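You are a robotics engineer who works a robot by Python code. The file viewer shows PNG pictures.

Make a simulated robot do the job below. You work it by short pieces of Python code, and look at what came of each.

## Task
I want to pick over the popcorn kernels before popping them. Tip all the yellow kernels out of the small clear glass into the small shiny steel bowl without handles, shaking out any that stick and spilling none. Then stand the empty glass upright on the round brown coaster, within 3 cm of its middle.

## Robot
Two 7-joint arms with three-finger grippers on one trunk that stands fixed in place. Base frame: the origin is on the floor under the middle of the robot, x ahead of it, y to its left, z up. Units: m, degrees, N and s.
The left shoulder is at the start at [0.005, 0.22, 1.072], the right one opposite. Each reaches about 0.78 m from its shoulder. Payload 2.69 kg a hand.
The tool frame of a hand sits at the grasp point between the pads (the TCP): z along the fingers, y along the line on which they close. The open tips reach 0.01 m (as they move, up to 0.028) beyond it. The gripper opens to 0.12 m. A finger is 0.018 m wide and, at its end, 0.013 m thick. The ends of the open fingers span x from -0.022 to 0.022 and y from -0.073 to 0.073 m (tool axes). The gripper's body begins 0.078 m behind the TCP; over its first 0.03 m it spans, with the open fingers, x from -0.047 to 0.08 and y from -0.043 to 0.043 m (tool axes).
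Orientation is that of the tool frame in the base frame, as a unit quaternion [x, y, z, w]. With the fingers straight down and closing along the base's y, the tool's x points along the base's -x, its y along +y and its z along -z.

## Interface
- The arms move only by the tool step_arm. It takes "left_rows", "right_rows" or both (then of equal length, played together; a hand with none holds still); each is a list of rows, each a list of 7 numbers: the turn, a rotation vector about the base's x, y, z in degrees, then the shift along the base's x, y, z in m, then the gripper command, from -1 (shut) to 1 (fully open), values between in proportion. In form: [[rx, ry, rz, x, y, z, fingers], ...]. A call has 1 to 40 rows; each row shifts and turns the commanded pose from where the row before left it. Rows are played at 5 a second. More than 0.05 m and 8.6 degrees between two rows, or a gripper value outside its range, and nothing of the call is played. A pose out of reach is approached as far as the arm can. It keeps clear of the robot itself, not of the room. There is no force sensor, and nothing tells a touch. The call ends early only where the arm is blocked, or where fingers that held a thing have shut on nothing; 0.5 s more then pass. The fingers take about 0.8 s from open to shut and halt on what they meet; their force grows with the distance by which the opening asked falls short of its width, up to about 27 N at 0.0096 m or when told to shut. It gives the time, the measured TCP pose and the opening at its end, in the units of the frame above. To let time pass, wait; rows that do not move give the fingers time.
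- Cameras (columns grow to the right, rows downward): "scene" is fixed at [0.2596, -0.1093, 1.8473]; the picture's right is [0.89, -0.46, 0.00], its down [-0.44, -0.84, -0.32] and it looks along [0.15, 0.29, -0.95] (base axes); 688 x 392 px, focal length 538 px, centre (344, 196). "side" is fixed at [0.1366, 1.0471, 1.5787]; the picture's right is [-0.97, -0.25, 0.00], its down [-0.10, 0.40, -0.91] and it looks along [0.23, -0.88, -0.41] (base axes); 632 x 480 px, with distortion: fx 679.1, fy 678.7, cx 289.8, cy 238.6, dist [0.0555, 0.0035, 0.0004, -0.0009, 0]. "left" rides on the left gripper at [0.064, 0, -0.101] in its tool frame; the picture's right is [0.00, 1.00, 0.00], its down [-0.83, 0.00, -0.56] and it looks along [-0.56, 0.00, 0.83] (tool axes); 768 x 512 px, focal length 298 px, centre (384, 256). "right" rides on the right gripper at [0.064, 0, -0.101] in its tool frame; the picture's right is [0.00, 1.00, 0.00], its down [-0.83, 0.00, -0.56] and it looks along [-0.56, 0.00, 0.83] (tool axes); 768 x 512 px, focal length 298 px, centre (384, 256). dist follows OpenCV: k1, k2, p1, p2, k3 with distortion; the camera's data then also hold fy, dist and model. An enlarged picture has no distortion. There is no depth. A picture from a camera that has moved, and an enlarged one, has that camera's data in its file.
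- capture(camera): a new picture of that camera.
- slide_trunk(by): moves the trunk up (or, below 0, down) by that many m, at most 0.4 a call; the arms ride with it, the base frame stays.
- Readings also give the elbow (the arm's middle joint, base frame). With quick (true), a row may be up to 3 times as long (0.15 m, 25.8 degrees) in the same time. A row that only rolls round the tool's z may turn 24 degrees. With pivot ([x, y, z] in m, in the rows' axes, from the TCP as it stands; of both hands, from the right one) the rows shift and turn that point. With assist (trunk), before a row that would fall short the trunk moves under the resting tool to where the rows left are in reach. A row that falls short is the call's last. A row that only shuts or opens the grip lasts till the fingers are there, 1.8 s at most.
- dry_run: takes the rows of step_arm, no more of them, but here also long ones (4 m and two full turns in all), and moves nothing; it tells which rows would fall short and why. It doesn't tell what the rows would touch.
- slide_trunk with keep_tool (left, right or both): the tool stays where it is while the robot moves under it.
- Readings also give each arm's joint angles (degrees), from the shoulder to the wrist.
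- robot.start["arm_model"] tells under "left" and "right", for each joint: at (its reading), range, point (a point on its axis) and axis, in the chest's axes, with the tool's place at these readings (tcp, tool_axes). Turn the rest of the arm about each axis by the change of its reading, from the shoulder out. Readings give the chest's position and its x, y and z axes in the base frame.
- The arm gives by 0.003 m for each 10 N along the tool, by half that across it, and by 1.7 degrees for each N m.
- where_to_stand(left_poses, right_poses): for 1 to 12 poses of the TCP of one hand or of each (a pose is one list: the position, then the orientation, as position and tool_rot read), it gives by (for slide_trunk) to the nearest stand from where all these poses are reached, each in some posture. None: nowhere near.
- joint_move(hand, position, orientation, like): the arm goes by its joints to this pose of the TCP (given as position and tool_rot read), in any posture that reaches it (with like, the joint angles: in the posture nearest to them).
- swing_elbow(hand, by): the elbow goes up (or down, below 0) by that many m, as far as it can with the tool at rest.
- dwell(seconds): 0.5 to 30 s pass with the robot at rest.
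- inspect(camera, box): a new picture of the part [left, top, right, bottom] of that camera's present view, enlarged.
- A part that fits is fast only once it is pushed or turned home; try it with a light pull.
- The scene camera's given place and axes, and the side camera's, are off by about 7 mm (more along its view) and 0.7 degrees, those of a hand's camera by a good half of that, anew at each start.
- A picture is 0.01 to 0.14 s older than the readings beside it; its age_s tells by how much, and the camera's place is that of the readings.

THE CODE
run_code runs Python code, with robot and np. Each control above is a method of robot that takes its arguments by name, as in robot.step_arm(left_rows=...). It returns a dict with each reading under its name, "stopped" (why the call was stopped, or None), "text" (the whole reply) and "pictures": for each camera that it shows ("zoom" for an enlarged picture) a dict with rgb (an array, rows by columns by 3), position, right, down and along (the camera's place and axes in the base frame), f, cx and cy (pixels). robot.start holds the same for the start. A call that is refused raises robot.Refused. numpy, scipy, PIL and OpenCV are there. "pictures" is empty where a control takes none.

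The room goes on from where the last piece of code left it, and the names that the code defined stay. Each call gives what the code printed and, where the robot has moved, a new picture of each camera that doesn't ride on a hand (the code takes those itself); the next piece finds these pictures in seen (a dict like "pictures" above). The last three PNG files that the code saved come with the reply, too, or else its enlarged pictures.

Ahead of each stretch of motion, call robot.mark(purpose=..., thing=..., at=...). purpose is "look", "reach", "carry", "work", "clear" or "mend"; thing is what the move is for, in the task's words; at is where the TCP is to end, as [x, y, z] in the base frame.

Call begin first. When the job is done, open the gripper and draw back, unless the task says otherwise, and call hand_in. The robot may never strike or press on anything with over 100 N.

Request:
begin()

```text
The code runs in /workdir/runs/start0.
clock: 0.0
left_position: [0.3327, 0.2348, 1.2361]
left_tool_rot: [0.0, 1.0, 0.0, 0.001]
left_grip_width: 0.1202
left_joint angles: [169.4, 24.8, 45.1, 64.5, -34.2, -114.5, 26.0]
left_elbow: [0.116, 0.3255, 1.3213]
right_position: [0.2682, -0.0847, 1.2368]
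right_tool_rot: [0.0, 1.0, 0.0, 0.001]
right_grip_width: 0.1202
right_joint angles: [162.7, 17.7, 75.4, 72.9, -32.2, -113.6, 59.7]
right_elbow: [0.1367, -0.282, 1.3244]
trunk travel left (down, up): [-0.434, 0.004]
chest position: [-0.0133, 0.0002, 1.0748]
chest axes: [[0.9893, 0.0, -0.1462], [0.0, 1.0, 0.0], [0.1462, 0.0, 0.9893]]
at 0 s; pictures: scene, side
```

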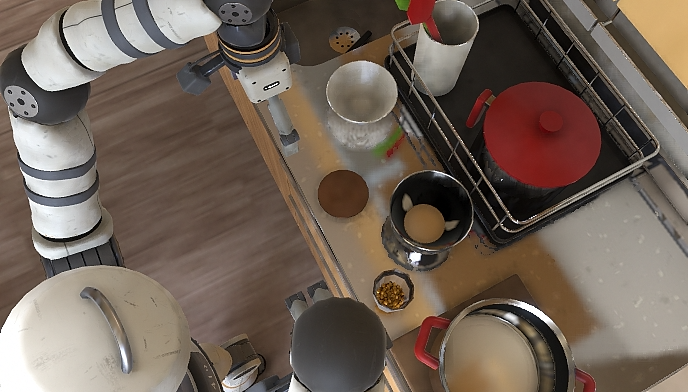

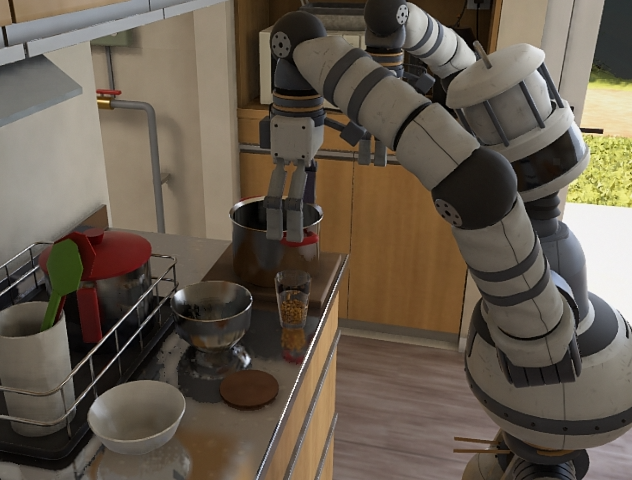

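```python
import numpy as np, json
from PIL import Image
S=robot.start
print(S.keys())
for k,v in S['pictures'].items():
    print(k,{a:b for a,b in v.items() if a!='rgb'})
print(S['arm_model'])
r=robot.inspect(camera='scene',box=[300,140,500,340]); print(r['text']); print({a:b for a,b in r['pictures']['zoom'].items() if a!='rgb'})
z1=r['pictures']['zoom']
r=robot.inspect(camera='side',box=[150,240,350,430]); z2=r['pictures']['zoom']; print({a:b for a,b in z2.items() if a!='rgb'}); print(z1['rgb'].shape,z2['rgb'].shape)
```

```text
dict_keys(['stopped', 'text', 'clock', 'left_position', 'left_tool_rot', 'left_grip_width', 'left_joint angles', 'left_elbow', 'right_position', 'right_tool_rot', 'right_grip_width', 'right_joint angles', 'right_elbow', 'trunk travel left (down, up)', 'chest position', 'chest axes', 'pictures', 'arm_model'])
scene {'position': array([ 0.2596, -0.1093,  1.8473]), 'right': array([ 0.8875, -0.4609,  0.    ]), 'down': array([-0.4359, -0.8395, -0.3244]), 'along': array([ 0.1495,  0.2879, -0.9459]), 'f': 538.5, 'cx': 344.0, 'cy': 196.0, 'age_s': 0.05}
right {'position': array([ 0.2035, -0.0857,  1.3365]), 'right': array([-6.7e-03,  1.0e+00,  8.0e-04]), 'down': array([0.8302, 0.0051, 0.5574]), 'along': array([ 0.5574,  0.0045, -0.8302]), 'f': 297.6, 'cx': 384.0, 'cy': 256.0, 'age_s': 0.032}
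left {'position': array([0.2654, 0.2369, 1.3374]), 'right': array([ 4.8e-03,  1.0e+00, -6.0e-04]), 'down': array([ 0.8296, -0.0037,  0.5584]), 'along': array([ 0.5584, -0.0032, -0.8296]), 'f': 297.6, 'cx': 384.0, 'cy': 256.0, 'age_s': 0.048}
side {'position': array([0.1366, 1.0471, 1.5787]), 'right': array([-0.9688, -0.2477,  0.    ]), 'down': array([-0.1026,  0.4012, -0.9102]), 'along': array([ 0.2255, -0.8819, -0.4141]), 'f': 679.1, 'cx': 289.8, 'cy': 238.6, 'fy': 678.7, 'dist': array([ 0.0555,  0.0035,  0.0004, -0.0009,  0.    ]), 'model': 'radial', 'age_s': 0.033}
{'left': {'at': [169.44, 24.77, 45.05, 64.46, -34.19, -114.49, 26.01], 'range': [[-66.0, 170.0], [-23.0, 147.0], [-147.0, 147.0], [2.0, 144.0], [-164.0, 164.0], [-115.0, 115.0], [-172.0, 172.0]], 'point': [[0.02, 0.1542, 0.0], [0.02, 0.2202, 0.0], [0.0346, 0.2568, 0.078], [0.0897, 0.324, 0.2645], [0.1491, 0.3082, 0.331], [0.2857, 0.2353, 0.4281], [0.2938, 0.2353, 0.3737]], 'axis': [[0.0, -1.0, 0.0], [-0.9831, 0.0, 0.1833], [-0.1664, -0.419, -0.8926], [0.6415, 0.6414, -0.4207], [-0.7474, 0.3992, -0.5311], [-0.4336, -0.8987, -0.0653], [-0.1482, -0.0004, 0.989]], 'slides': [False, False, False, False, False, False, False], 'tcp': [0.3184, 0.2354, 0.2101], 'tool_axes': [[-0.989, -0.0001, -0.1482], [-0.0001, 1.0, 0.0004], [0.1482, 0.0004, -0.989]]}, 'right': {'at': [162.74, 17.65, 75.35, 72.88, -32.24, -113.59, 59.73], 'range': [[-66.0, 170.0], [-23.0, 147.0], [-147.0, 147.0], [2.0, 144.0], [-164.0, 164.0], [-115.0, 115.0], [-172.0, 172.0]], 'point': [[0.02, -0.1542, 0.0], [0.02, -0.2202, 0.0], [0.0447, -0.2467, 0.0795], [0.1116, -0.2824, 0.2708], [0.1507, -0.2302, 0.3336], [0.2233, -0.0855, 0.4184], [0.2314, -0.0854, 0.364]], 'axis': [[0.0, -1.0, 0.0], [0.955, 0.0, -0.2967], [0.2827, -0.3032, 0.91], [-0.9012, 0.241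, 0.3603], [0.3972, 0.7919, 0.4639], [0.8548, -0.5031, 0.127], [0.1471, 0.0003, -0.9891]], 'slides': [False, False, False, False, False, False, False], 'tcp': [0.2557, -0.0854, 0.2004], 'tool_axes': [[-0.9891, -0.001, -0.1471], [-0.0011, 1.0, 0.0002], [0.1471, 0.0003, -0.9891]]}}
1.96 times; it has an f, cx and cy of its own
{'position': array([ 0.2596, -0.1093,  1.8473]), 'right': array([ 0.8875, -0.4609,  0.    ]), 'down': array([-0.4359, -0.8395, -0.3244]), 'along': array([ 0.1495,  0.2879, -0.9459]), 'f': 1055.5, 'cx': 234.2, 'cy': 109.8, 'age_s': 0.05}
{'position': array([0.1366, 1.0471, 1.5787]), 'right': array([-0.9688, -0.2477,  0.    ]), 'down': array([-0.1026,  0.4012, -0.9102]), 'along': array([ 0.2255, -0.8819, -0.4141]), 'f': 1718.5, 'cx': 416.2, 'cy': -3.5, 'age_s': 0.033}
(392, 688, 3) (479, 632, 3)
at 0 s; pictures: 002_zoom.png, 003_zoom.png
```

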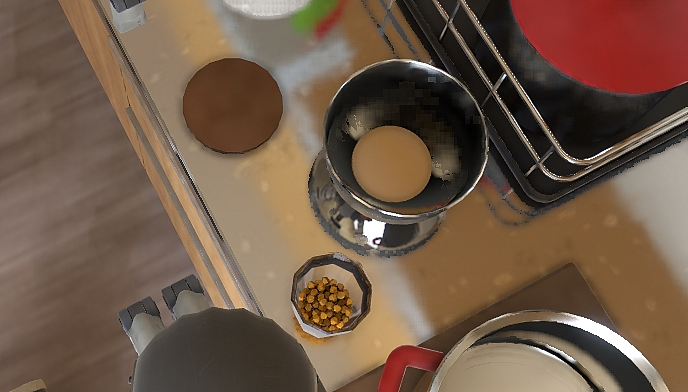

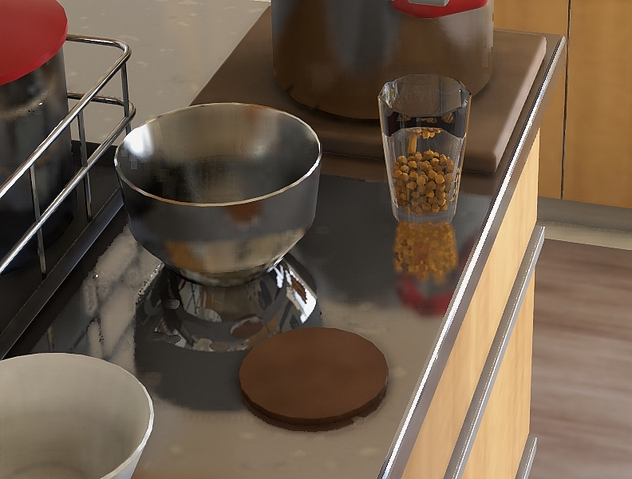

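```python
def save(p,name,scale=1):
    im=Image.fromarray(np.asarray(p['rgb']).astype(np.uint8))
    if scale!=1: im=im.resize((int(im.width*scale),int(im.height*scale)),Image.LANCZOS)
    im.save(name)
P=S['pictures']
save(P['left'],'l.png',1.5); save(P['right'],'r.png',1.5)
```

```text
at 0 s; pictures: l.png, r.png
```

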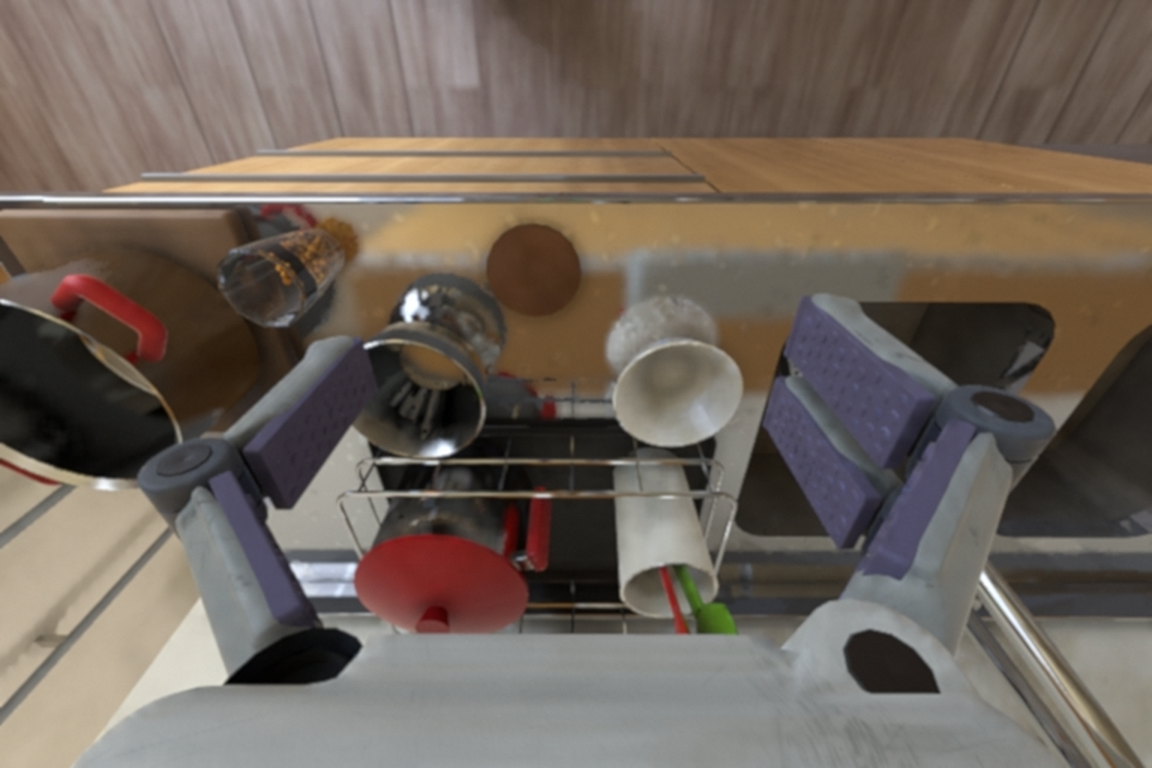

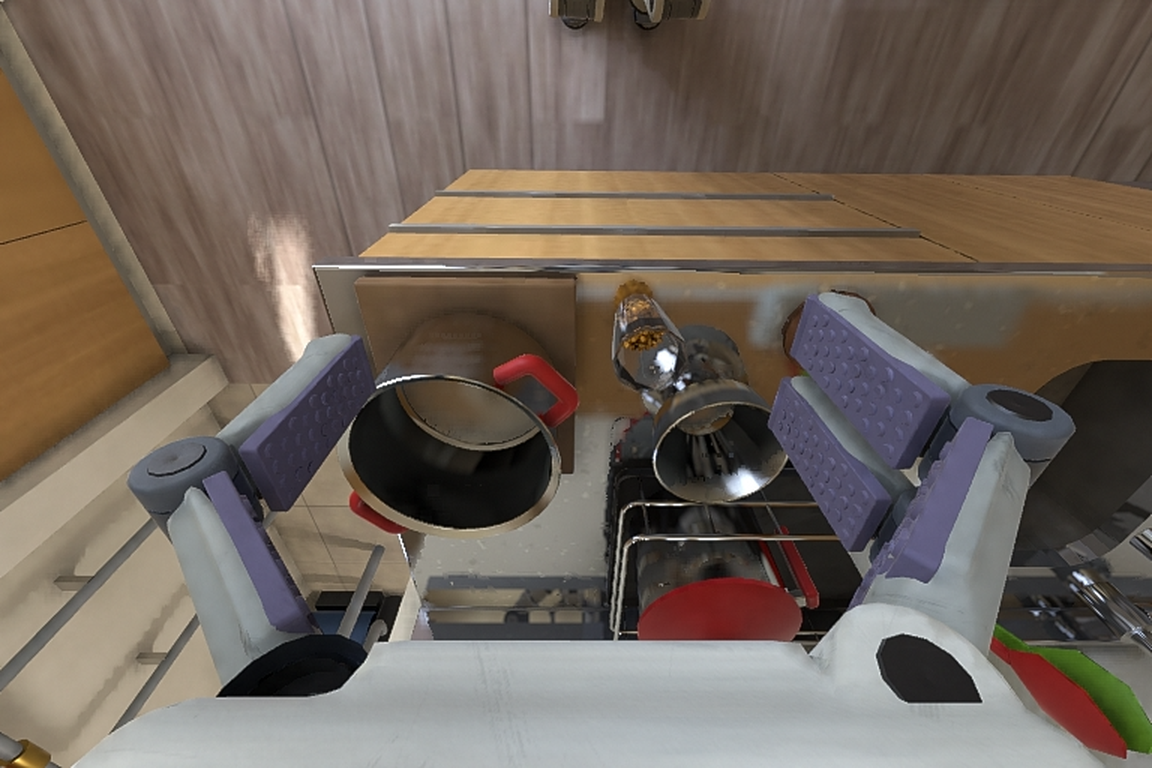

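```python
zg1=robot.inspect(camera='scene',box=[360,258,426,324])['pictures']['zoom']
zg2=robot.inspect(camera='side',box=[253,260,333,340])['pictures']['zoom']
save(zg1,'a.png',2); save(zg2,'b.png',2)
for z in (zg1,zg2): print({a:b for a,b in z.items() if a!='rgb'})
```

```text
{'position': array([ 0.2596, -0.1093,  1.8473]), 'right': array([ 0.8875, -0.4609,  0.    ]), 'down': array([-0.4359, -0.8395, -0.3244]), 'along': array([ 0.1495,  0.2879, -0.9459]), 'f': 3198.4, 'cx': 53.0, 'cy': -368.2, 'age_s': 0.05}
{'position': array([0.1366, 1.0471, 1.5787]), 'right': array([-0.9688, -0.2477,  0.    ]), 'down': array([-0.1026,  0.4012, -0.9102]), 'along': array([ 0.2255, -0.8819, -0.4141]), 'f': 4071.5, 'cx': 296.7, 'cy': -128.5, 'age_s': 0.033}
at 0 s; pictures: a.png, b.png
```

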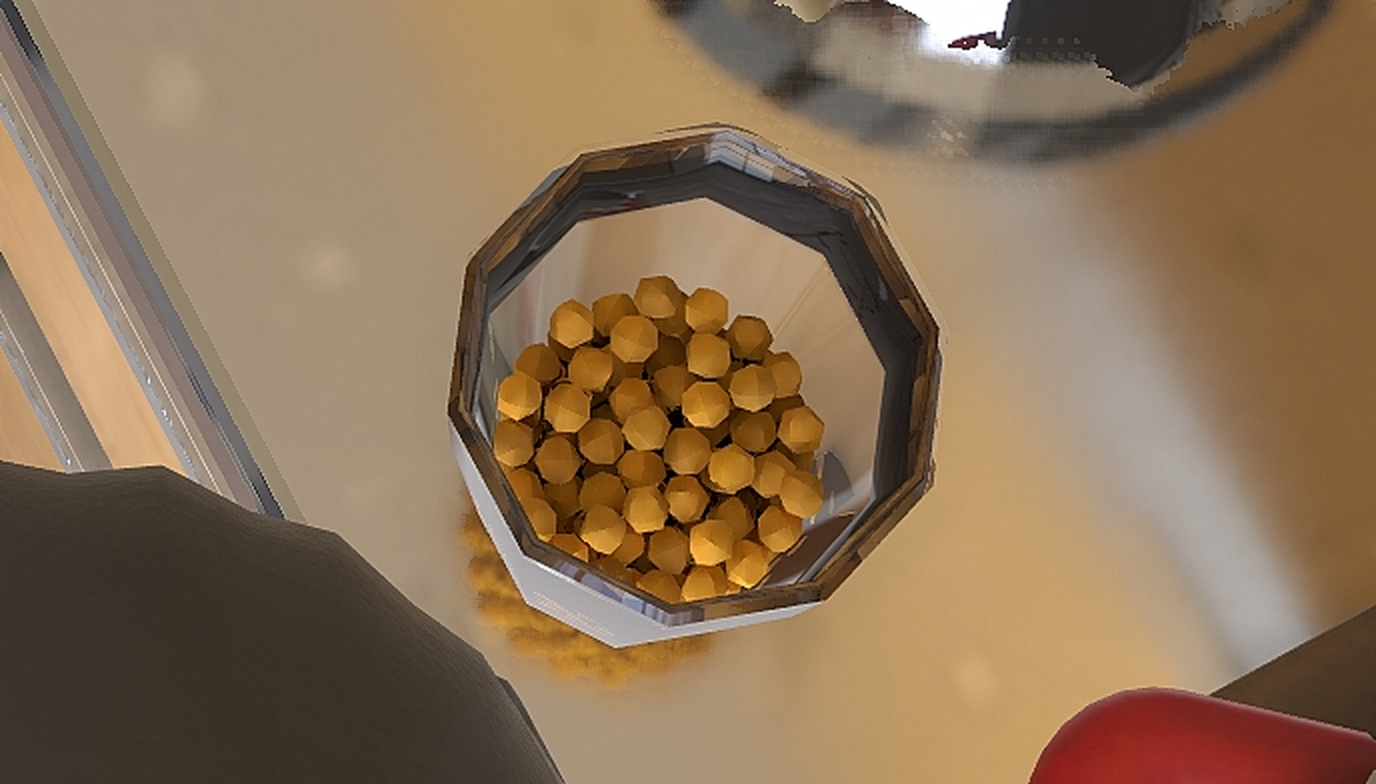

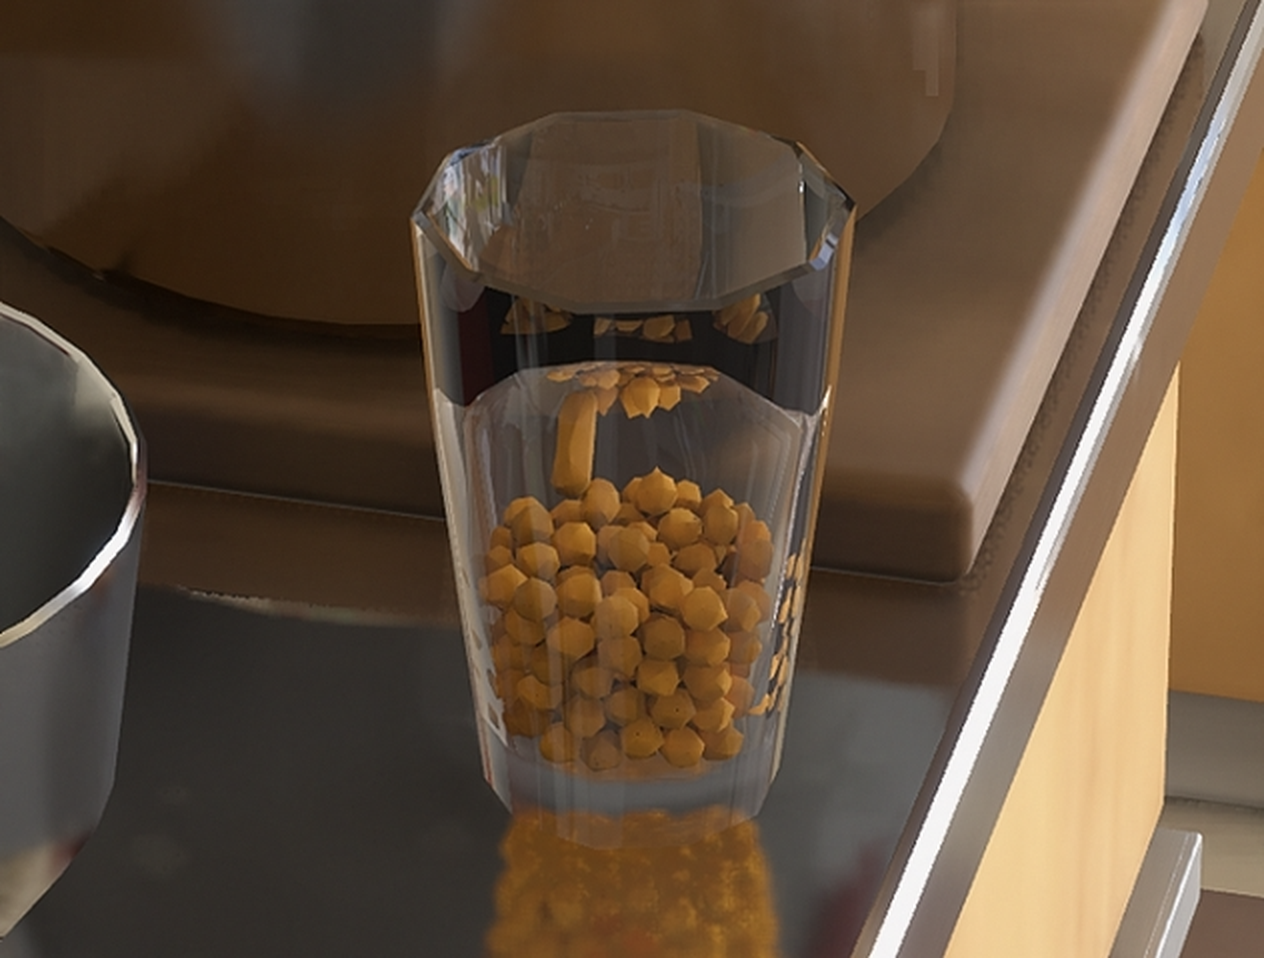

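```python
import cv2
def ray(p,u,v):
    fy=p.get('fy',p['f'])
    if 'dist' in p and p['dist'] is not None:
        K=np.array([[p['f'],0,p['cx']],[0,fy,p['cy']],[0,0,1]])
        x,y=cv2.undistortPoints(np.array([[[u,v]]],float),K,np.array(p['dist'],float))[0,0]
    else:
        x=(u-p['cx'])/p['f']; y=(v-p['cy'])/fy
    d=x*np.array(p['right'])+y*np.array(p['down'])+np.array(p['along'])
    return np.array(p['position']),d/np.linalg.norm(d)
def proj(p,X):
    X=np.atleast_2d(X)-np.array(p['position'])
    z=X@np.array(p['along']); x=X@np.array(p['right'])/z; y=X@np.array(p['down'])/z
    fy=p.get('fy',p['f'])
    if 'dist' in p and p['dist'] is not None:
        k1,k2,p1,p2,k3=p['dist']; r2=x*x+y*y; k=1+k1*r2+k2*r2**2+k3*r2**3
        x,y=x*k+2*p1*x*y+p2*(r2+2*x*x), y*k+p1*(r2+2*y*y)+2*p2*x*y
    return np.stack([p['f']*x+p['cx'],fy*y+p['cy']],1)
def tri(rays):
    A=np.zeros((3,3));b=np.zeros(3)
    for o,d in rays:
        M=np.eye(3)-np.outer(d,d);A+=M;b+=M@o
    X=np.linalg.solve(A,b)
    return X,[float(np.linalg.norm(np.cross(X-o,d))) for o,d in rays]
def atz(p,u,v,z):
    o,d=ray(p,u,v); return o+d*(z-o[2])/d[2]
print('rim',tri([ray(zg1,696/2,378/2),ray(zg2,634/2,210/2)]))
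zg3=robot.inspect(camera='left',box=[130,125,260,235])['pictures']['zoom']
zg4=robot.inspect(camera='right',box=[370,175,500,275])['pictures']['zoom']
save(zg3,'a.png',1.5); save(zg4,'b.png',1.5)
for z in (zg3,zg4): print({a:b for a,b in z.items() if a!='rgb'})
```

```text
rim (array([ 0.3977018, -0.0241719,  0.9974054]), [0.0063314690573536645, 0.006331469057353698])
{'position': array([0.2654, 0.2369, 1.3374]), 'right': array([ 4.8e-03,  1.0e+00, -6.0e-04]), 'down': array([ 0.8296, -0.0037,  0.5584]), 'along': array([ 0.5584, -0.0032, -0.8296]), 'f': 1385.3, 'cx': 1263.7, 'cy': 609.7, 'age_s': 0.048}
{'position': array([ 0.2035, -0.0857,  1.3365]), 'right': array([-6.7e-03,  1.0e+00,  8.0e-04]), 'down': array([0.8302, 0.0051, 0.5574]), 'along': array([ 0.5574,  0.0045, -0.8302]), 'f': 1523.8, 'cx': 122.9, 'cy': 414.7, 'age_s': 0.032}
at 0 s; pictures: a.png, b.png
```

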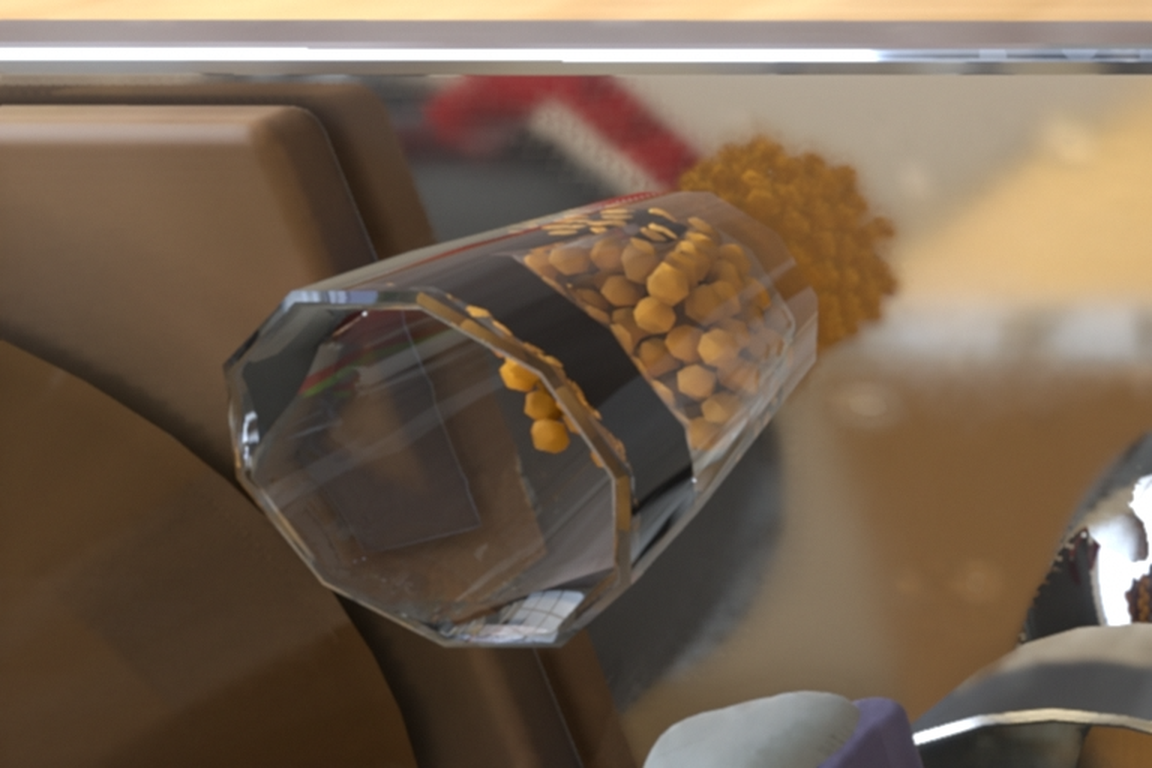

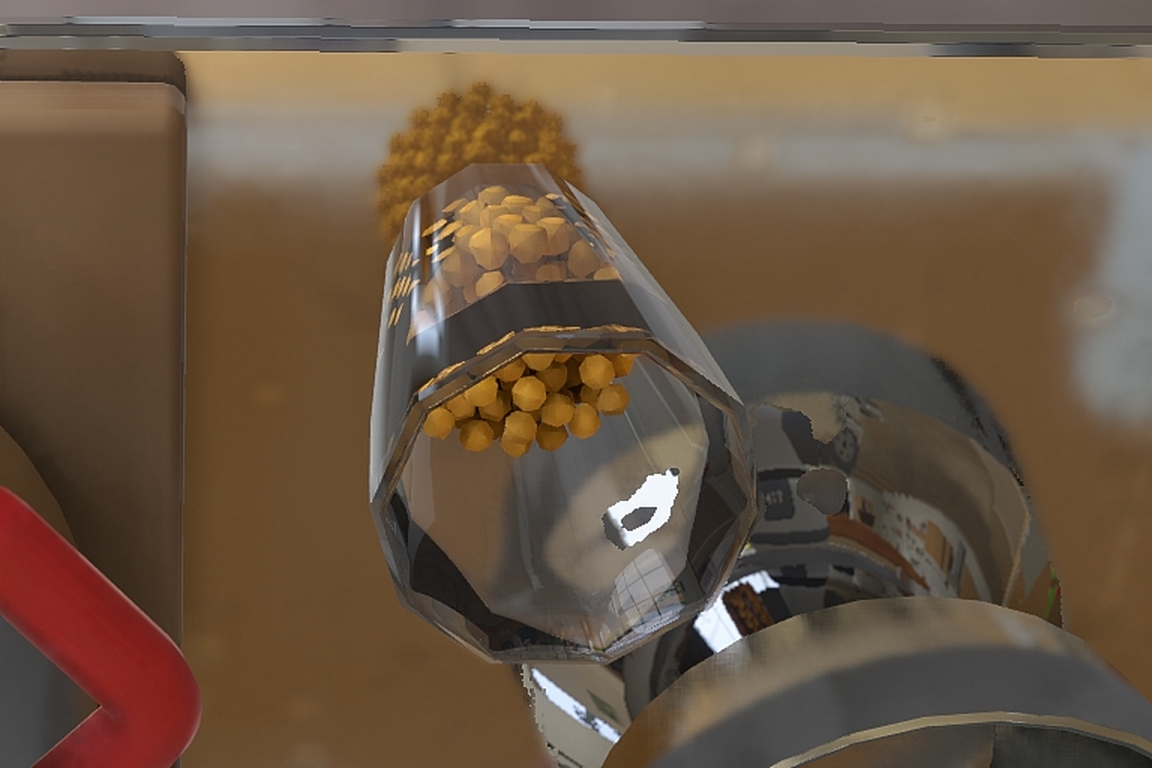

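```python
R=[ray(zg1,696/2,378/2),ray(zg2,634/2,210/2),ray(zg3,430/1.5,468/1.5),ray(zg4,565/1.5,497/1.5)]
print(tri(R)); print(tri(R[2:]))
zb1=robot.inspect(camera='scene',box=[305,160,485,260])['pictures']['zoom']
zb2=robot.inspect(camera='side',box=[160,270,330,420])['pictures']['zoom']
zb3=robot.inspect(camera='left',box=[210,130,420,320])['pictures']['zoom']
zb4=robot.inspect(camera='right',box=[400,170,610,345])['pictures']['zoom']
save(zb1,'a.png',2); save(zb2,'b.png',2); save(zb3,'c.png',2)
```

```text
(array([ 0.39952322, -0.02045511,  0.99854652]), [0.009506111520110574, 0.003916721812404058, 0.003964929460463201, 0.0041931332156423294])
(array([ 0.40275487, -0.01812646,  0.99684179]), [0.002081259187433311, 0.002081259187433189])
at 0 s; pictures: a.png, b.png, c.png
```

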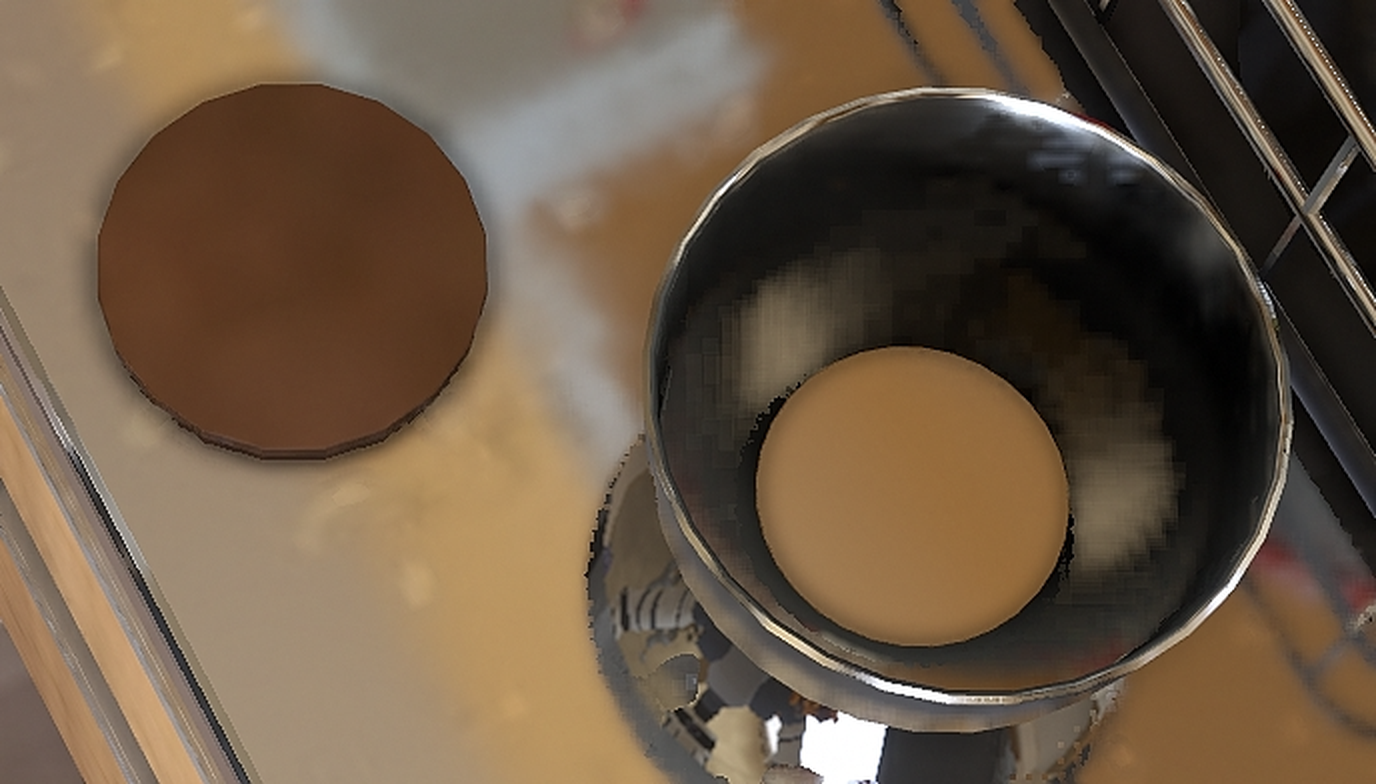

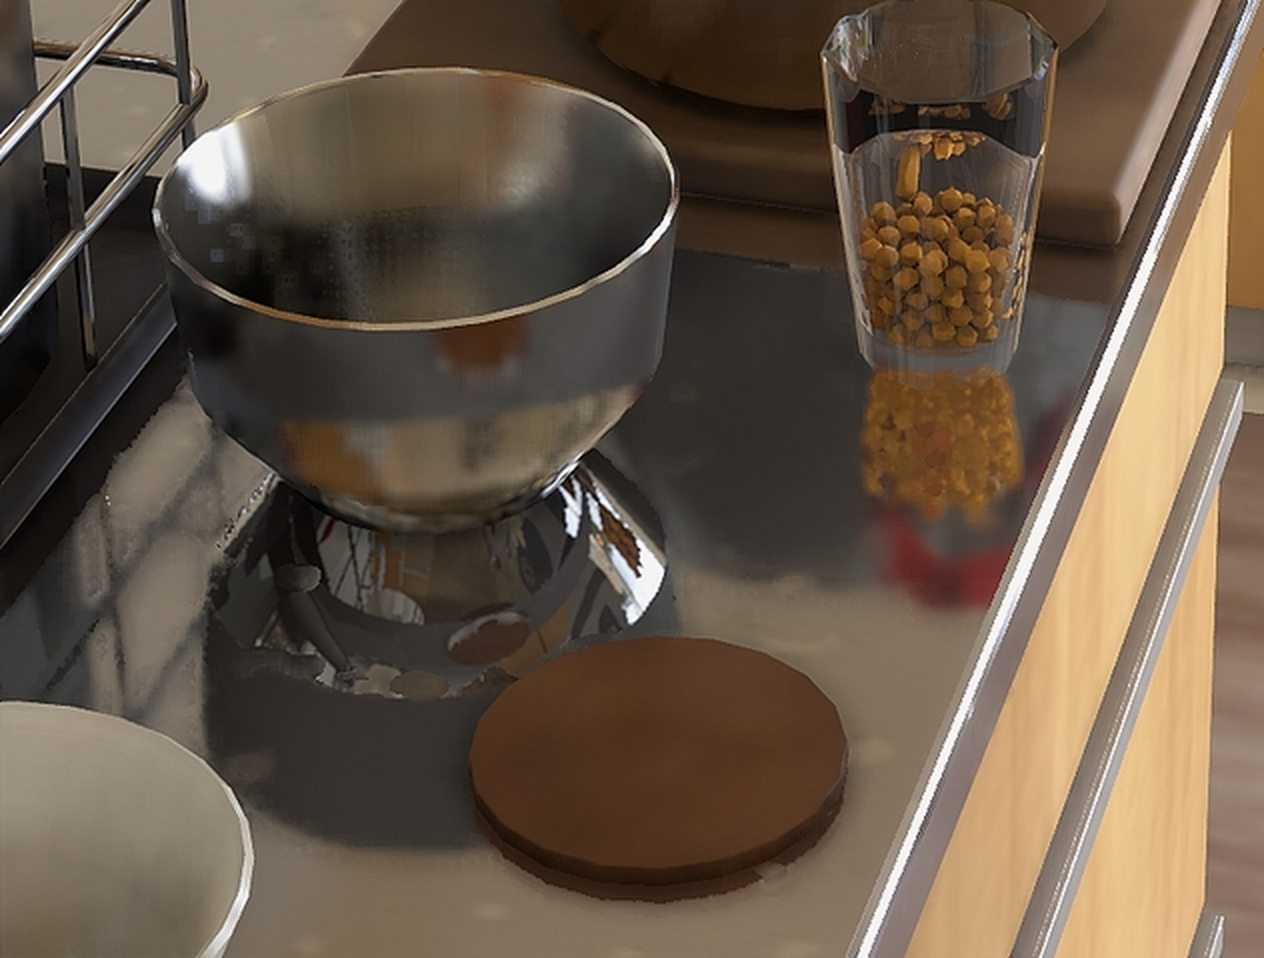

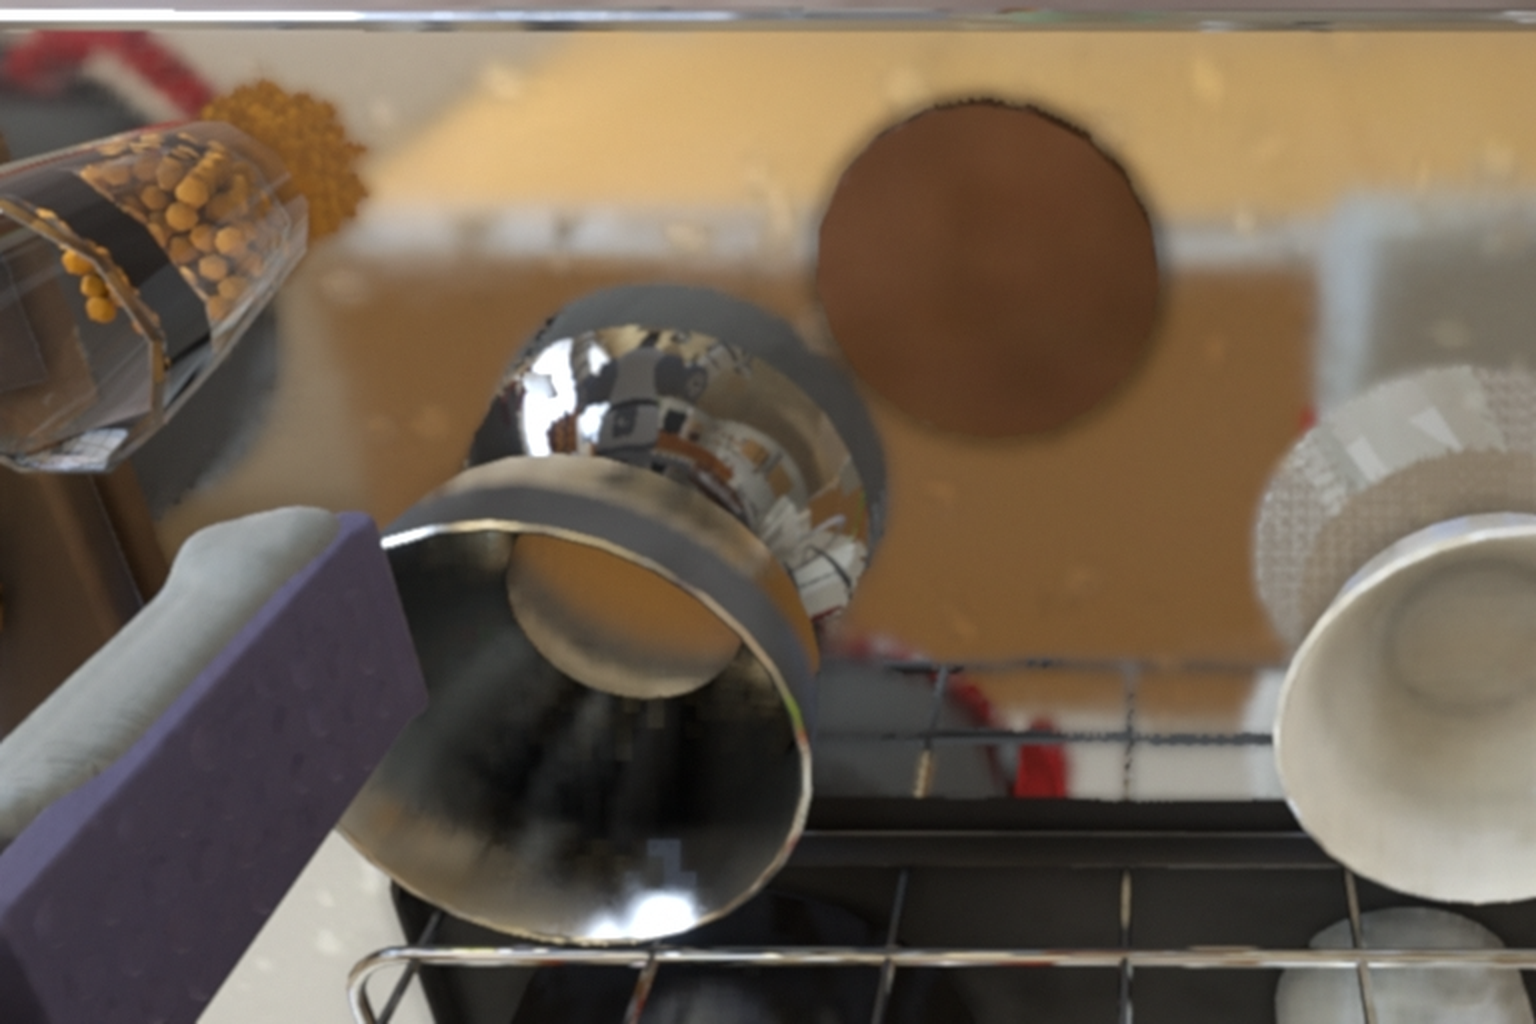

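```python
save(zb4,'a.png',2)
zp4=robot.inspect(camera='right',box=[200,160,470,370])['pictures']['zoom']; save(zp4,'b.png',2)
zp2=robot.inspect(camera='side',box=[190,170,370,340])['pictures']['zoom']; save(zp2,'c.png',2)
```

```text
at 0 s; pictures: a.png, b.png, c.png
```

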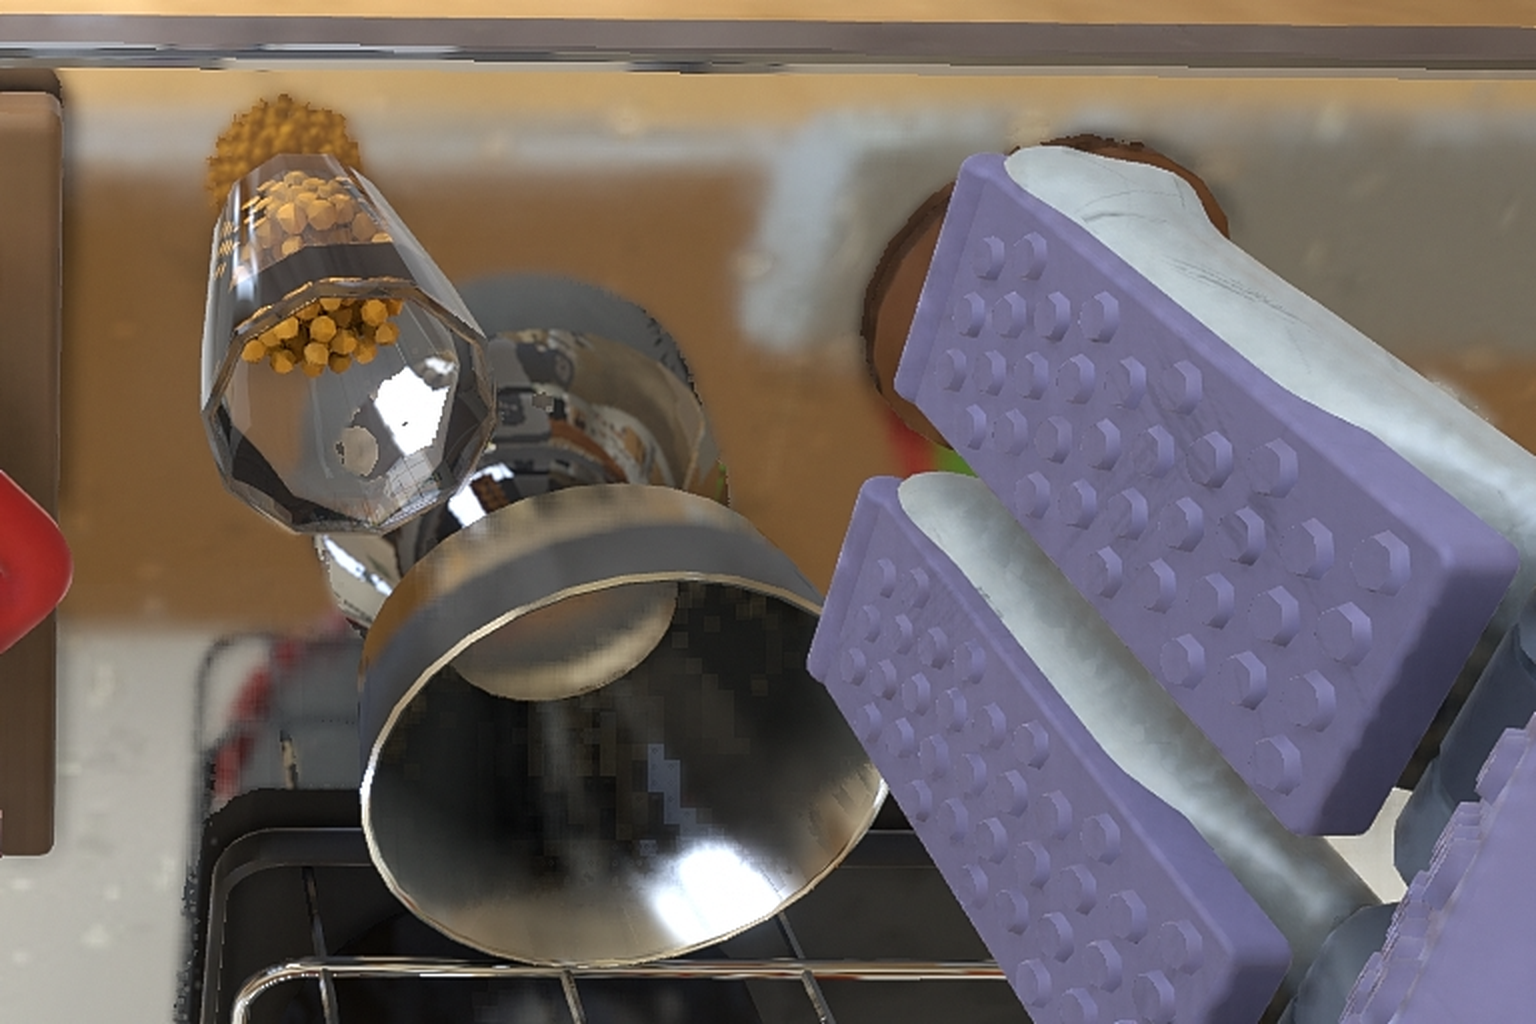

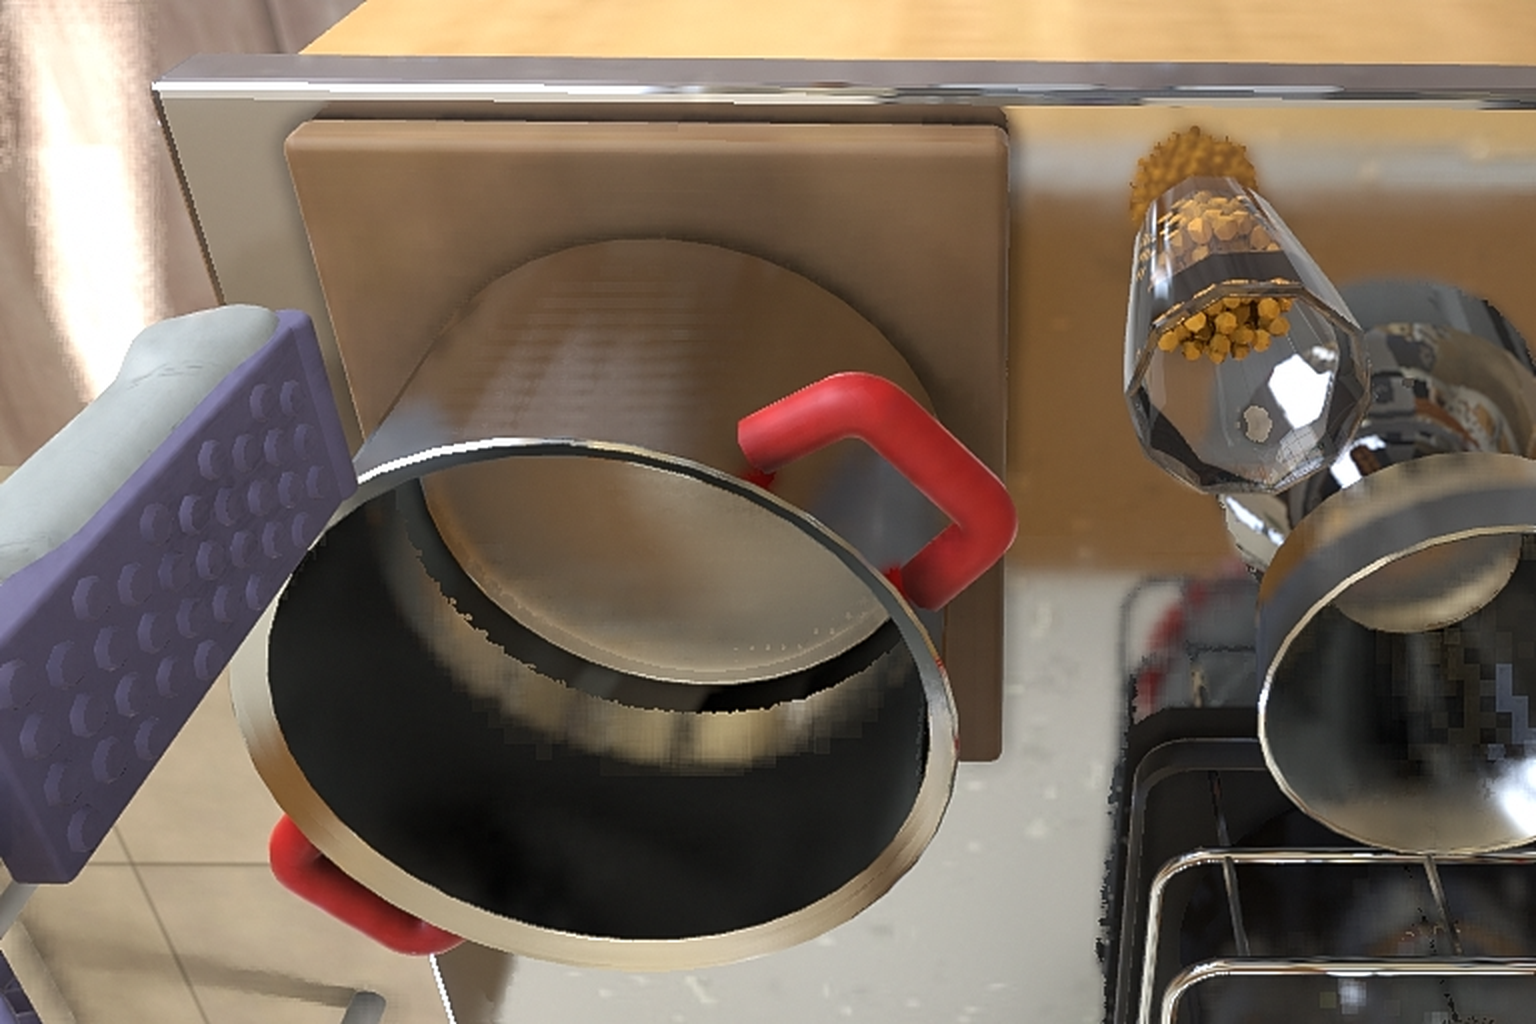

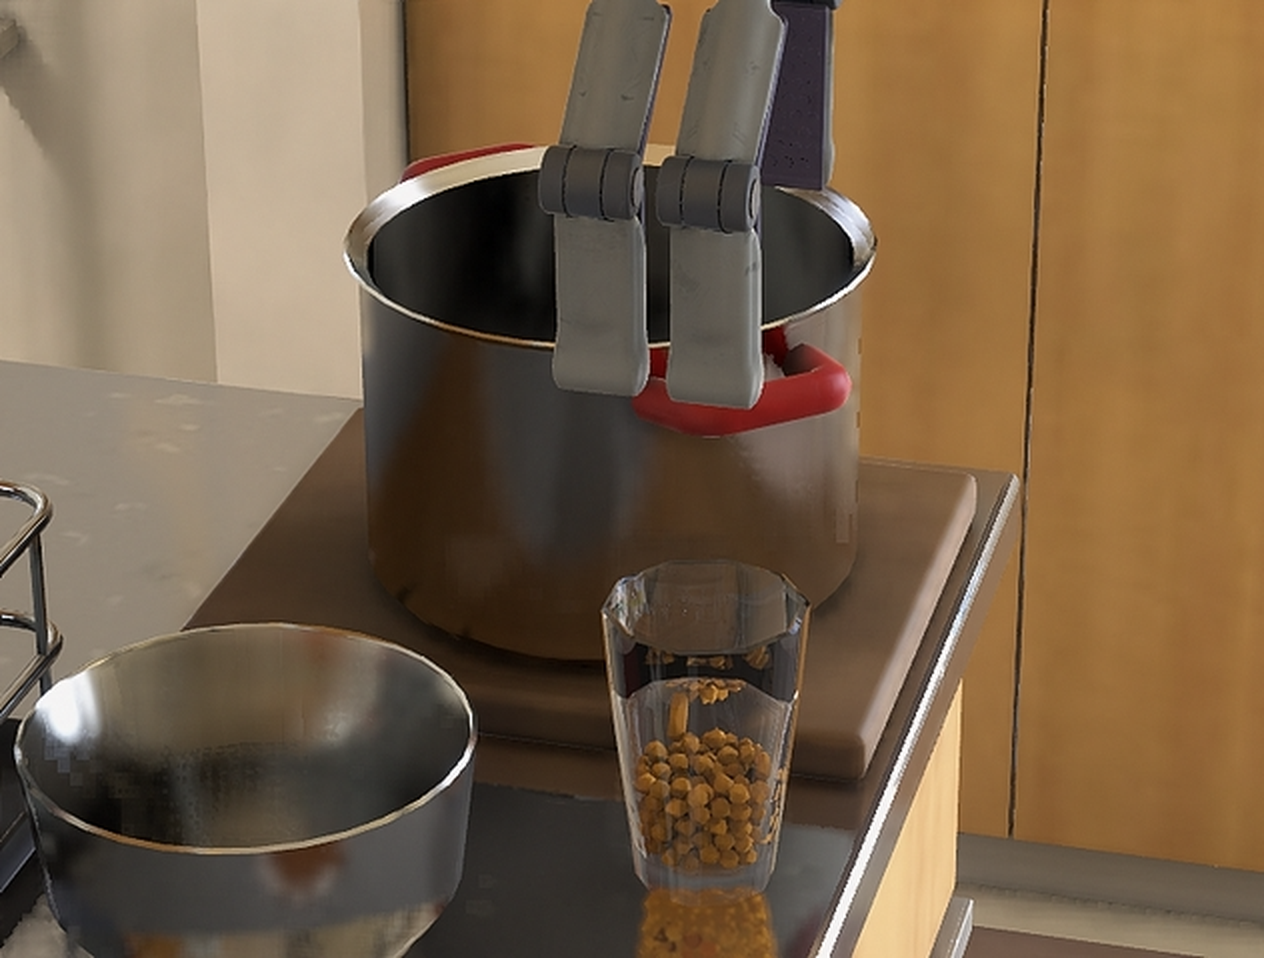

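```python
from scipy.optimize import least_squares
from scipy.spatial.transform import Rotation as Rot
obs=[ # (cam, pic, scale, circle, pts)
('scene',zg1,2,'grim',[(724,130),(580,155),(468,262),(448,412),(524,555),(670,627),(824,600),(928,486),(940,330),(864,198)]),
('side',zg2,2,'grim',[(412,218),(449,152),(562,113),(692,111),(800,142),(856,207),(822,268),(706,310),(573,309),(468,278)]),
('left',zg3,1.5,'grim',[(288,291),(223,368),(236,474),(322,583),(444,646),(562,645),(632,582),(634,476),(553,365),(424,288)]),
('right',zg4,1.5,'grim',[(523,333),(418,398),(370,503),(403,603),(495,662),(608,664),(708,611),(758,512),(742,405),(649,334)]),
('side',zg2,2,'gbot',[(484,776),(510,815),(756,818),(779,770)]),
('left',zg3,1.5,'gbot',[(712,192),(780,236),(818,298),(816,358)]),
('right',zg4,1.5,'gbot',[(470,164),(540,165),(414,202)]),
('scene',zb1,2,'brim',[(960,87),(820,113),(722,185),(660,290),(645,390),(668,510),(740,612),(850,680),(1000,704),(1130,668),(1236,585),(1285,470),(1292,400),(1268,285),(1190,180),(1080,110)]),
('side',zb2,2,'brim',[(153,215),(185,147),(280,95),(450,67),(570,85),(650,130),(680,190),(655,245),(560,301),(400,331),(270,315),(185,272)]),
('left',zb3,2,'brim',[(400,532),(490,519),(600,538),(700,590),(780,670),(812,770),(790,850),(720,915),(590,945),(480,925),(400,885),(340,835)]),
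('right',zb4,2,'brim',[(360,810),(385,715),(460,640),(560,591),(690,572),(800,596),(880,800),(820,880),(720,940),(590,965),(470,946),(390,885)]),
('scene',zb1,2,'bbot',[(905,346),(757,490),(918,646),(1070,500),(800,387),(1020,385),(1030,597),(803,600)]),
('left',zb3,2,'bbot',[(507,580),(545,655),(650,698),(720,672)]),
('right',zb4,2,'bbot',[(465,678),(540,701),(630,670),(676,595)]),
('scene',zb1,2,'coast',[(260,84),(320,84),(380,101),(430,135),(468,183),(487,238),(488,294),(470,350),(436,396),(385,432),(327,450),(264,450),(202,432),(150,397),(115,348),(98,292),(100,236),(116,182),(151,135),(201,101)]),
('side',zb2,2,'coast',[(470,765),(485,712),(560,655),(665,636),(765,654),(835,706),(848,750),(825,810),(745,857),(650,868),(550,850),(485,805)]),
('left',zb3,2,'coast',[(985,103),(817,270),(995,438),(1158,275),(870,150),(1100,150),(1110,392),(870,385)]),
('right',zp4,2,'pot',[(230,680),(400,460),(540,437),(700,462),(850,545),(935,650),(958,750),(920,860),(820,935),(660,969),(480,940),(330,860),(255,765)]),
('side',zp2,2,'pot',[(344,250),(400,185),(520,150),(850,203),(878,245),(850,295),(780,328),(540,348),(440,328),(370,292)]),
]
cams=['scene','side','left','right']
circ0={'grim':[.4,-.02,.998,.033],'gbot':[.4,-.02,.9,.023],'brim':[.51,.07,.99,.07],'bbot':[.51,.07,.91,.035],'coast':[.42,.2,.91,.046],'pot':[.48,-.22,1.05,.11]}
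names=list(circ0)
def corr(p,c):
    q=dict(p); Rm=Rot.from_rotvec(c[3:]).as_matrix()
    B=np.stack([p['right'],p['down'],p['along']],1) # corrections in the camera's own axes
    B2=B@Rm
    q['position']=np.array(p['position'])+B@c[:3]
    q['right'],q['down'],q['along']=B2.T
    return q
def unpack(x):
    C={c:x[6*i:6*i+6] for i,c in enumerate(cams)}
    G={n:x[24+4*i:28+4*i] for i,n in enumerate(names)}
    return C,G
def res(x):
    C,G=unpack(x); r=[]
    for c,p,s,n,pts in obs:
        q=corr(p,C[c]); g=G[n]
        for u,v in pts:
            X=atz(q,u/s,v/s,g[2]); r.append((np.hypot(*(X[:2]-g[:2]))-g[3])/0.0006)
    for c in cams:
        k=1 if c in('scene','side') else .55
        r+=list(C[c][:3]/(np.array([.004,.004,.007])*k))+list(C[c][3:]/(np.radians(.45)*k))
    r+=list((G['grim'][:2]-G['gbot'][:2])/.0003)+list((G['brim'][:2]-G['bbot'][:2])/.0003)
    return np.array(r)
x0=np.r_[np.zeros(24),np.concatenate([circ0[n] for n in names])]
sol=least_squares(res,x0,loss='soft_l1')
C,G=unpack(sol.x)
np.set_printoptions(precision=4,suppress=True,linewidth=150)
for c in cams: print(c,C[c][:3],np.degrees(C[c][3:]))
cov=np.linalg.inv(sol.jac.T@sol.jac); sd=np.sqrt(np.diag(cov))
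for i,n in enumerate(names): print(n,G[n],sd[24+4*i:28+4*i])
print(np.sqrt(np.mean(sol.fun**2)), np.abs(sol.fun).max())
```

```text
scene [ 0.0016 -0.0054  0.0023] [0.3712 0.2157 0.1694]
side [-0.0021 -0.0029 -0.0009] [-0.3176  0.1325 -0.3366]
left [-0.0018 -0.0003 -0.0003] [ 0.2707  0.1491 -0.2271]
right [ 0.0008 -0.0017 -0.0001] [0.548  0.0979 0.0826]
grim [ 0.4006 -0.017   0.9978  0.0337] [0.0024 0.0021 0.0033 0.0002]
gbot [ 0.4006 -0.0171  0.8976  0.023 ] [0.0024 0.0022 0.0038 0.0004]
brim [0.5261 0.0724 0.9817 0.0718] [0.0027 0.0022 0.0034 0.0004]
bbot [0.526  0.0725 0.9007 0.0375] [0.0028 0.0022 0.0039 0.0003]
coast [0.4207 0.1923 0.9025 0.0479] [0.0024 0.0022 0.0037 0.0003]
pot [ 0.4811 -0.1925  1.0461  0.0971] [0.0028 0.0027 0.0032 0.0006]
0.727631279756933 2.5349747113033914
at 0 s; pictures: none, as the robot has not moved
```

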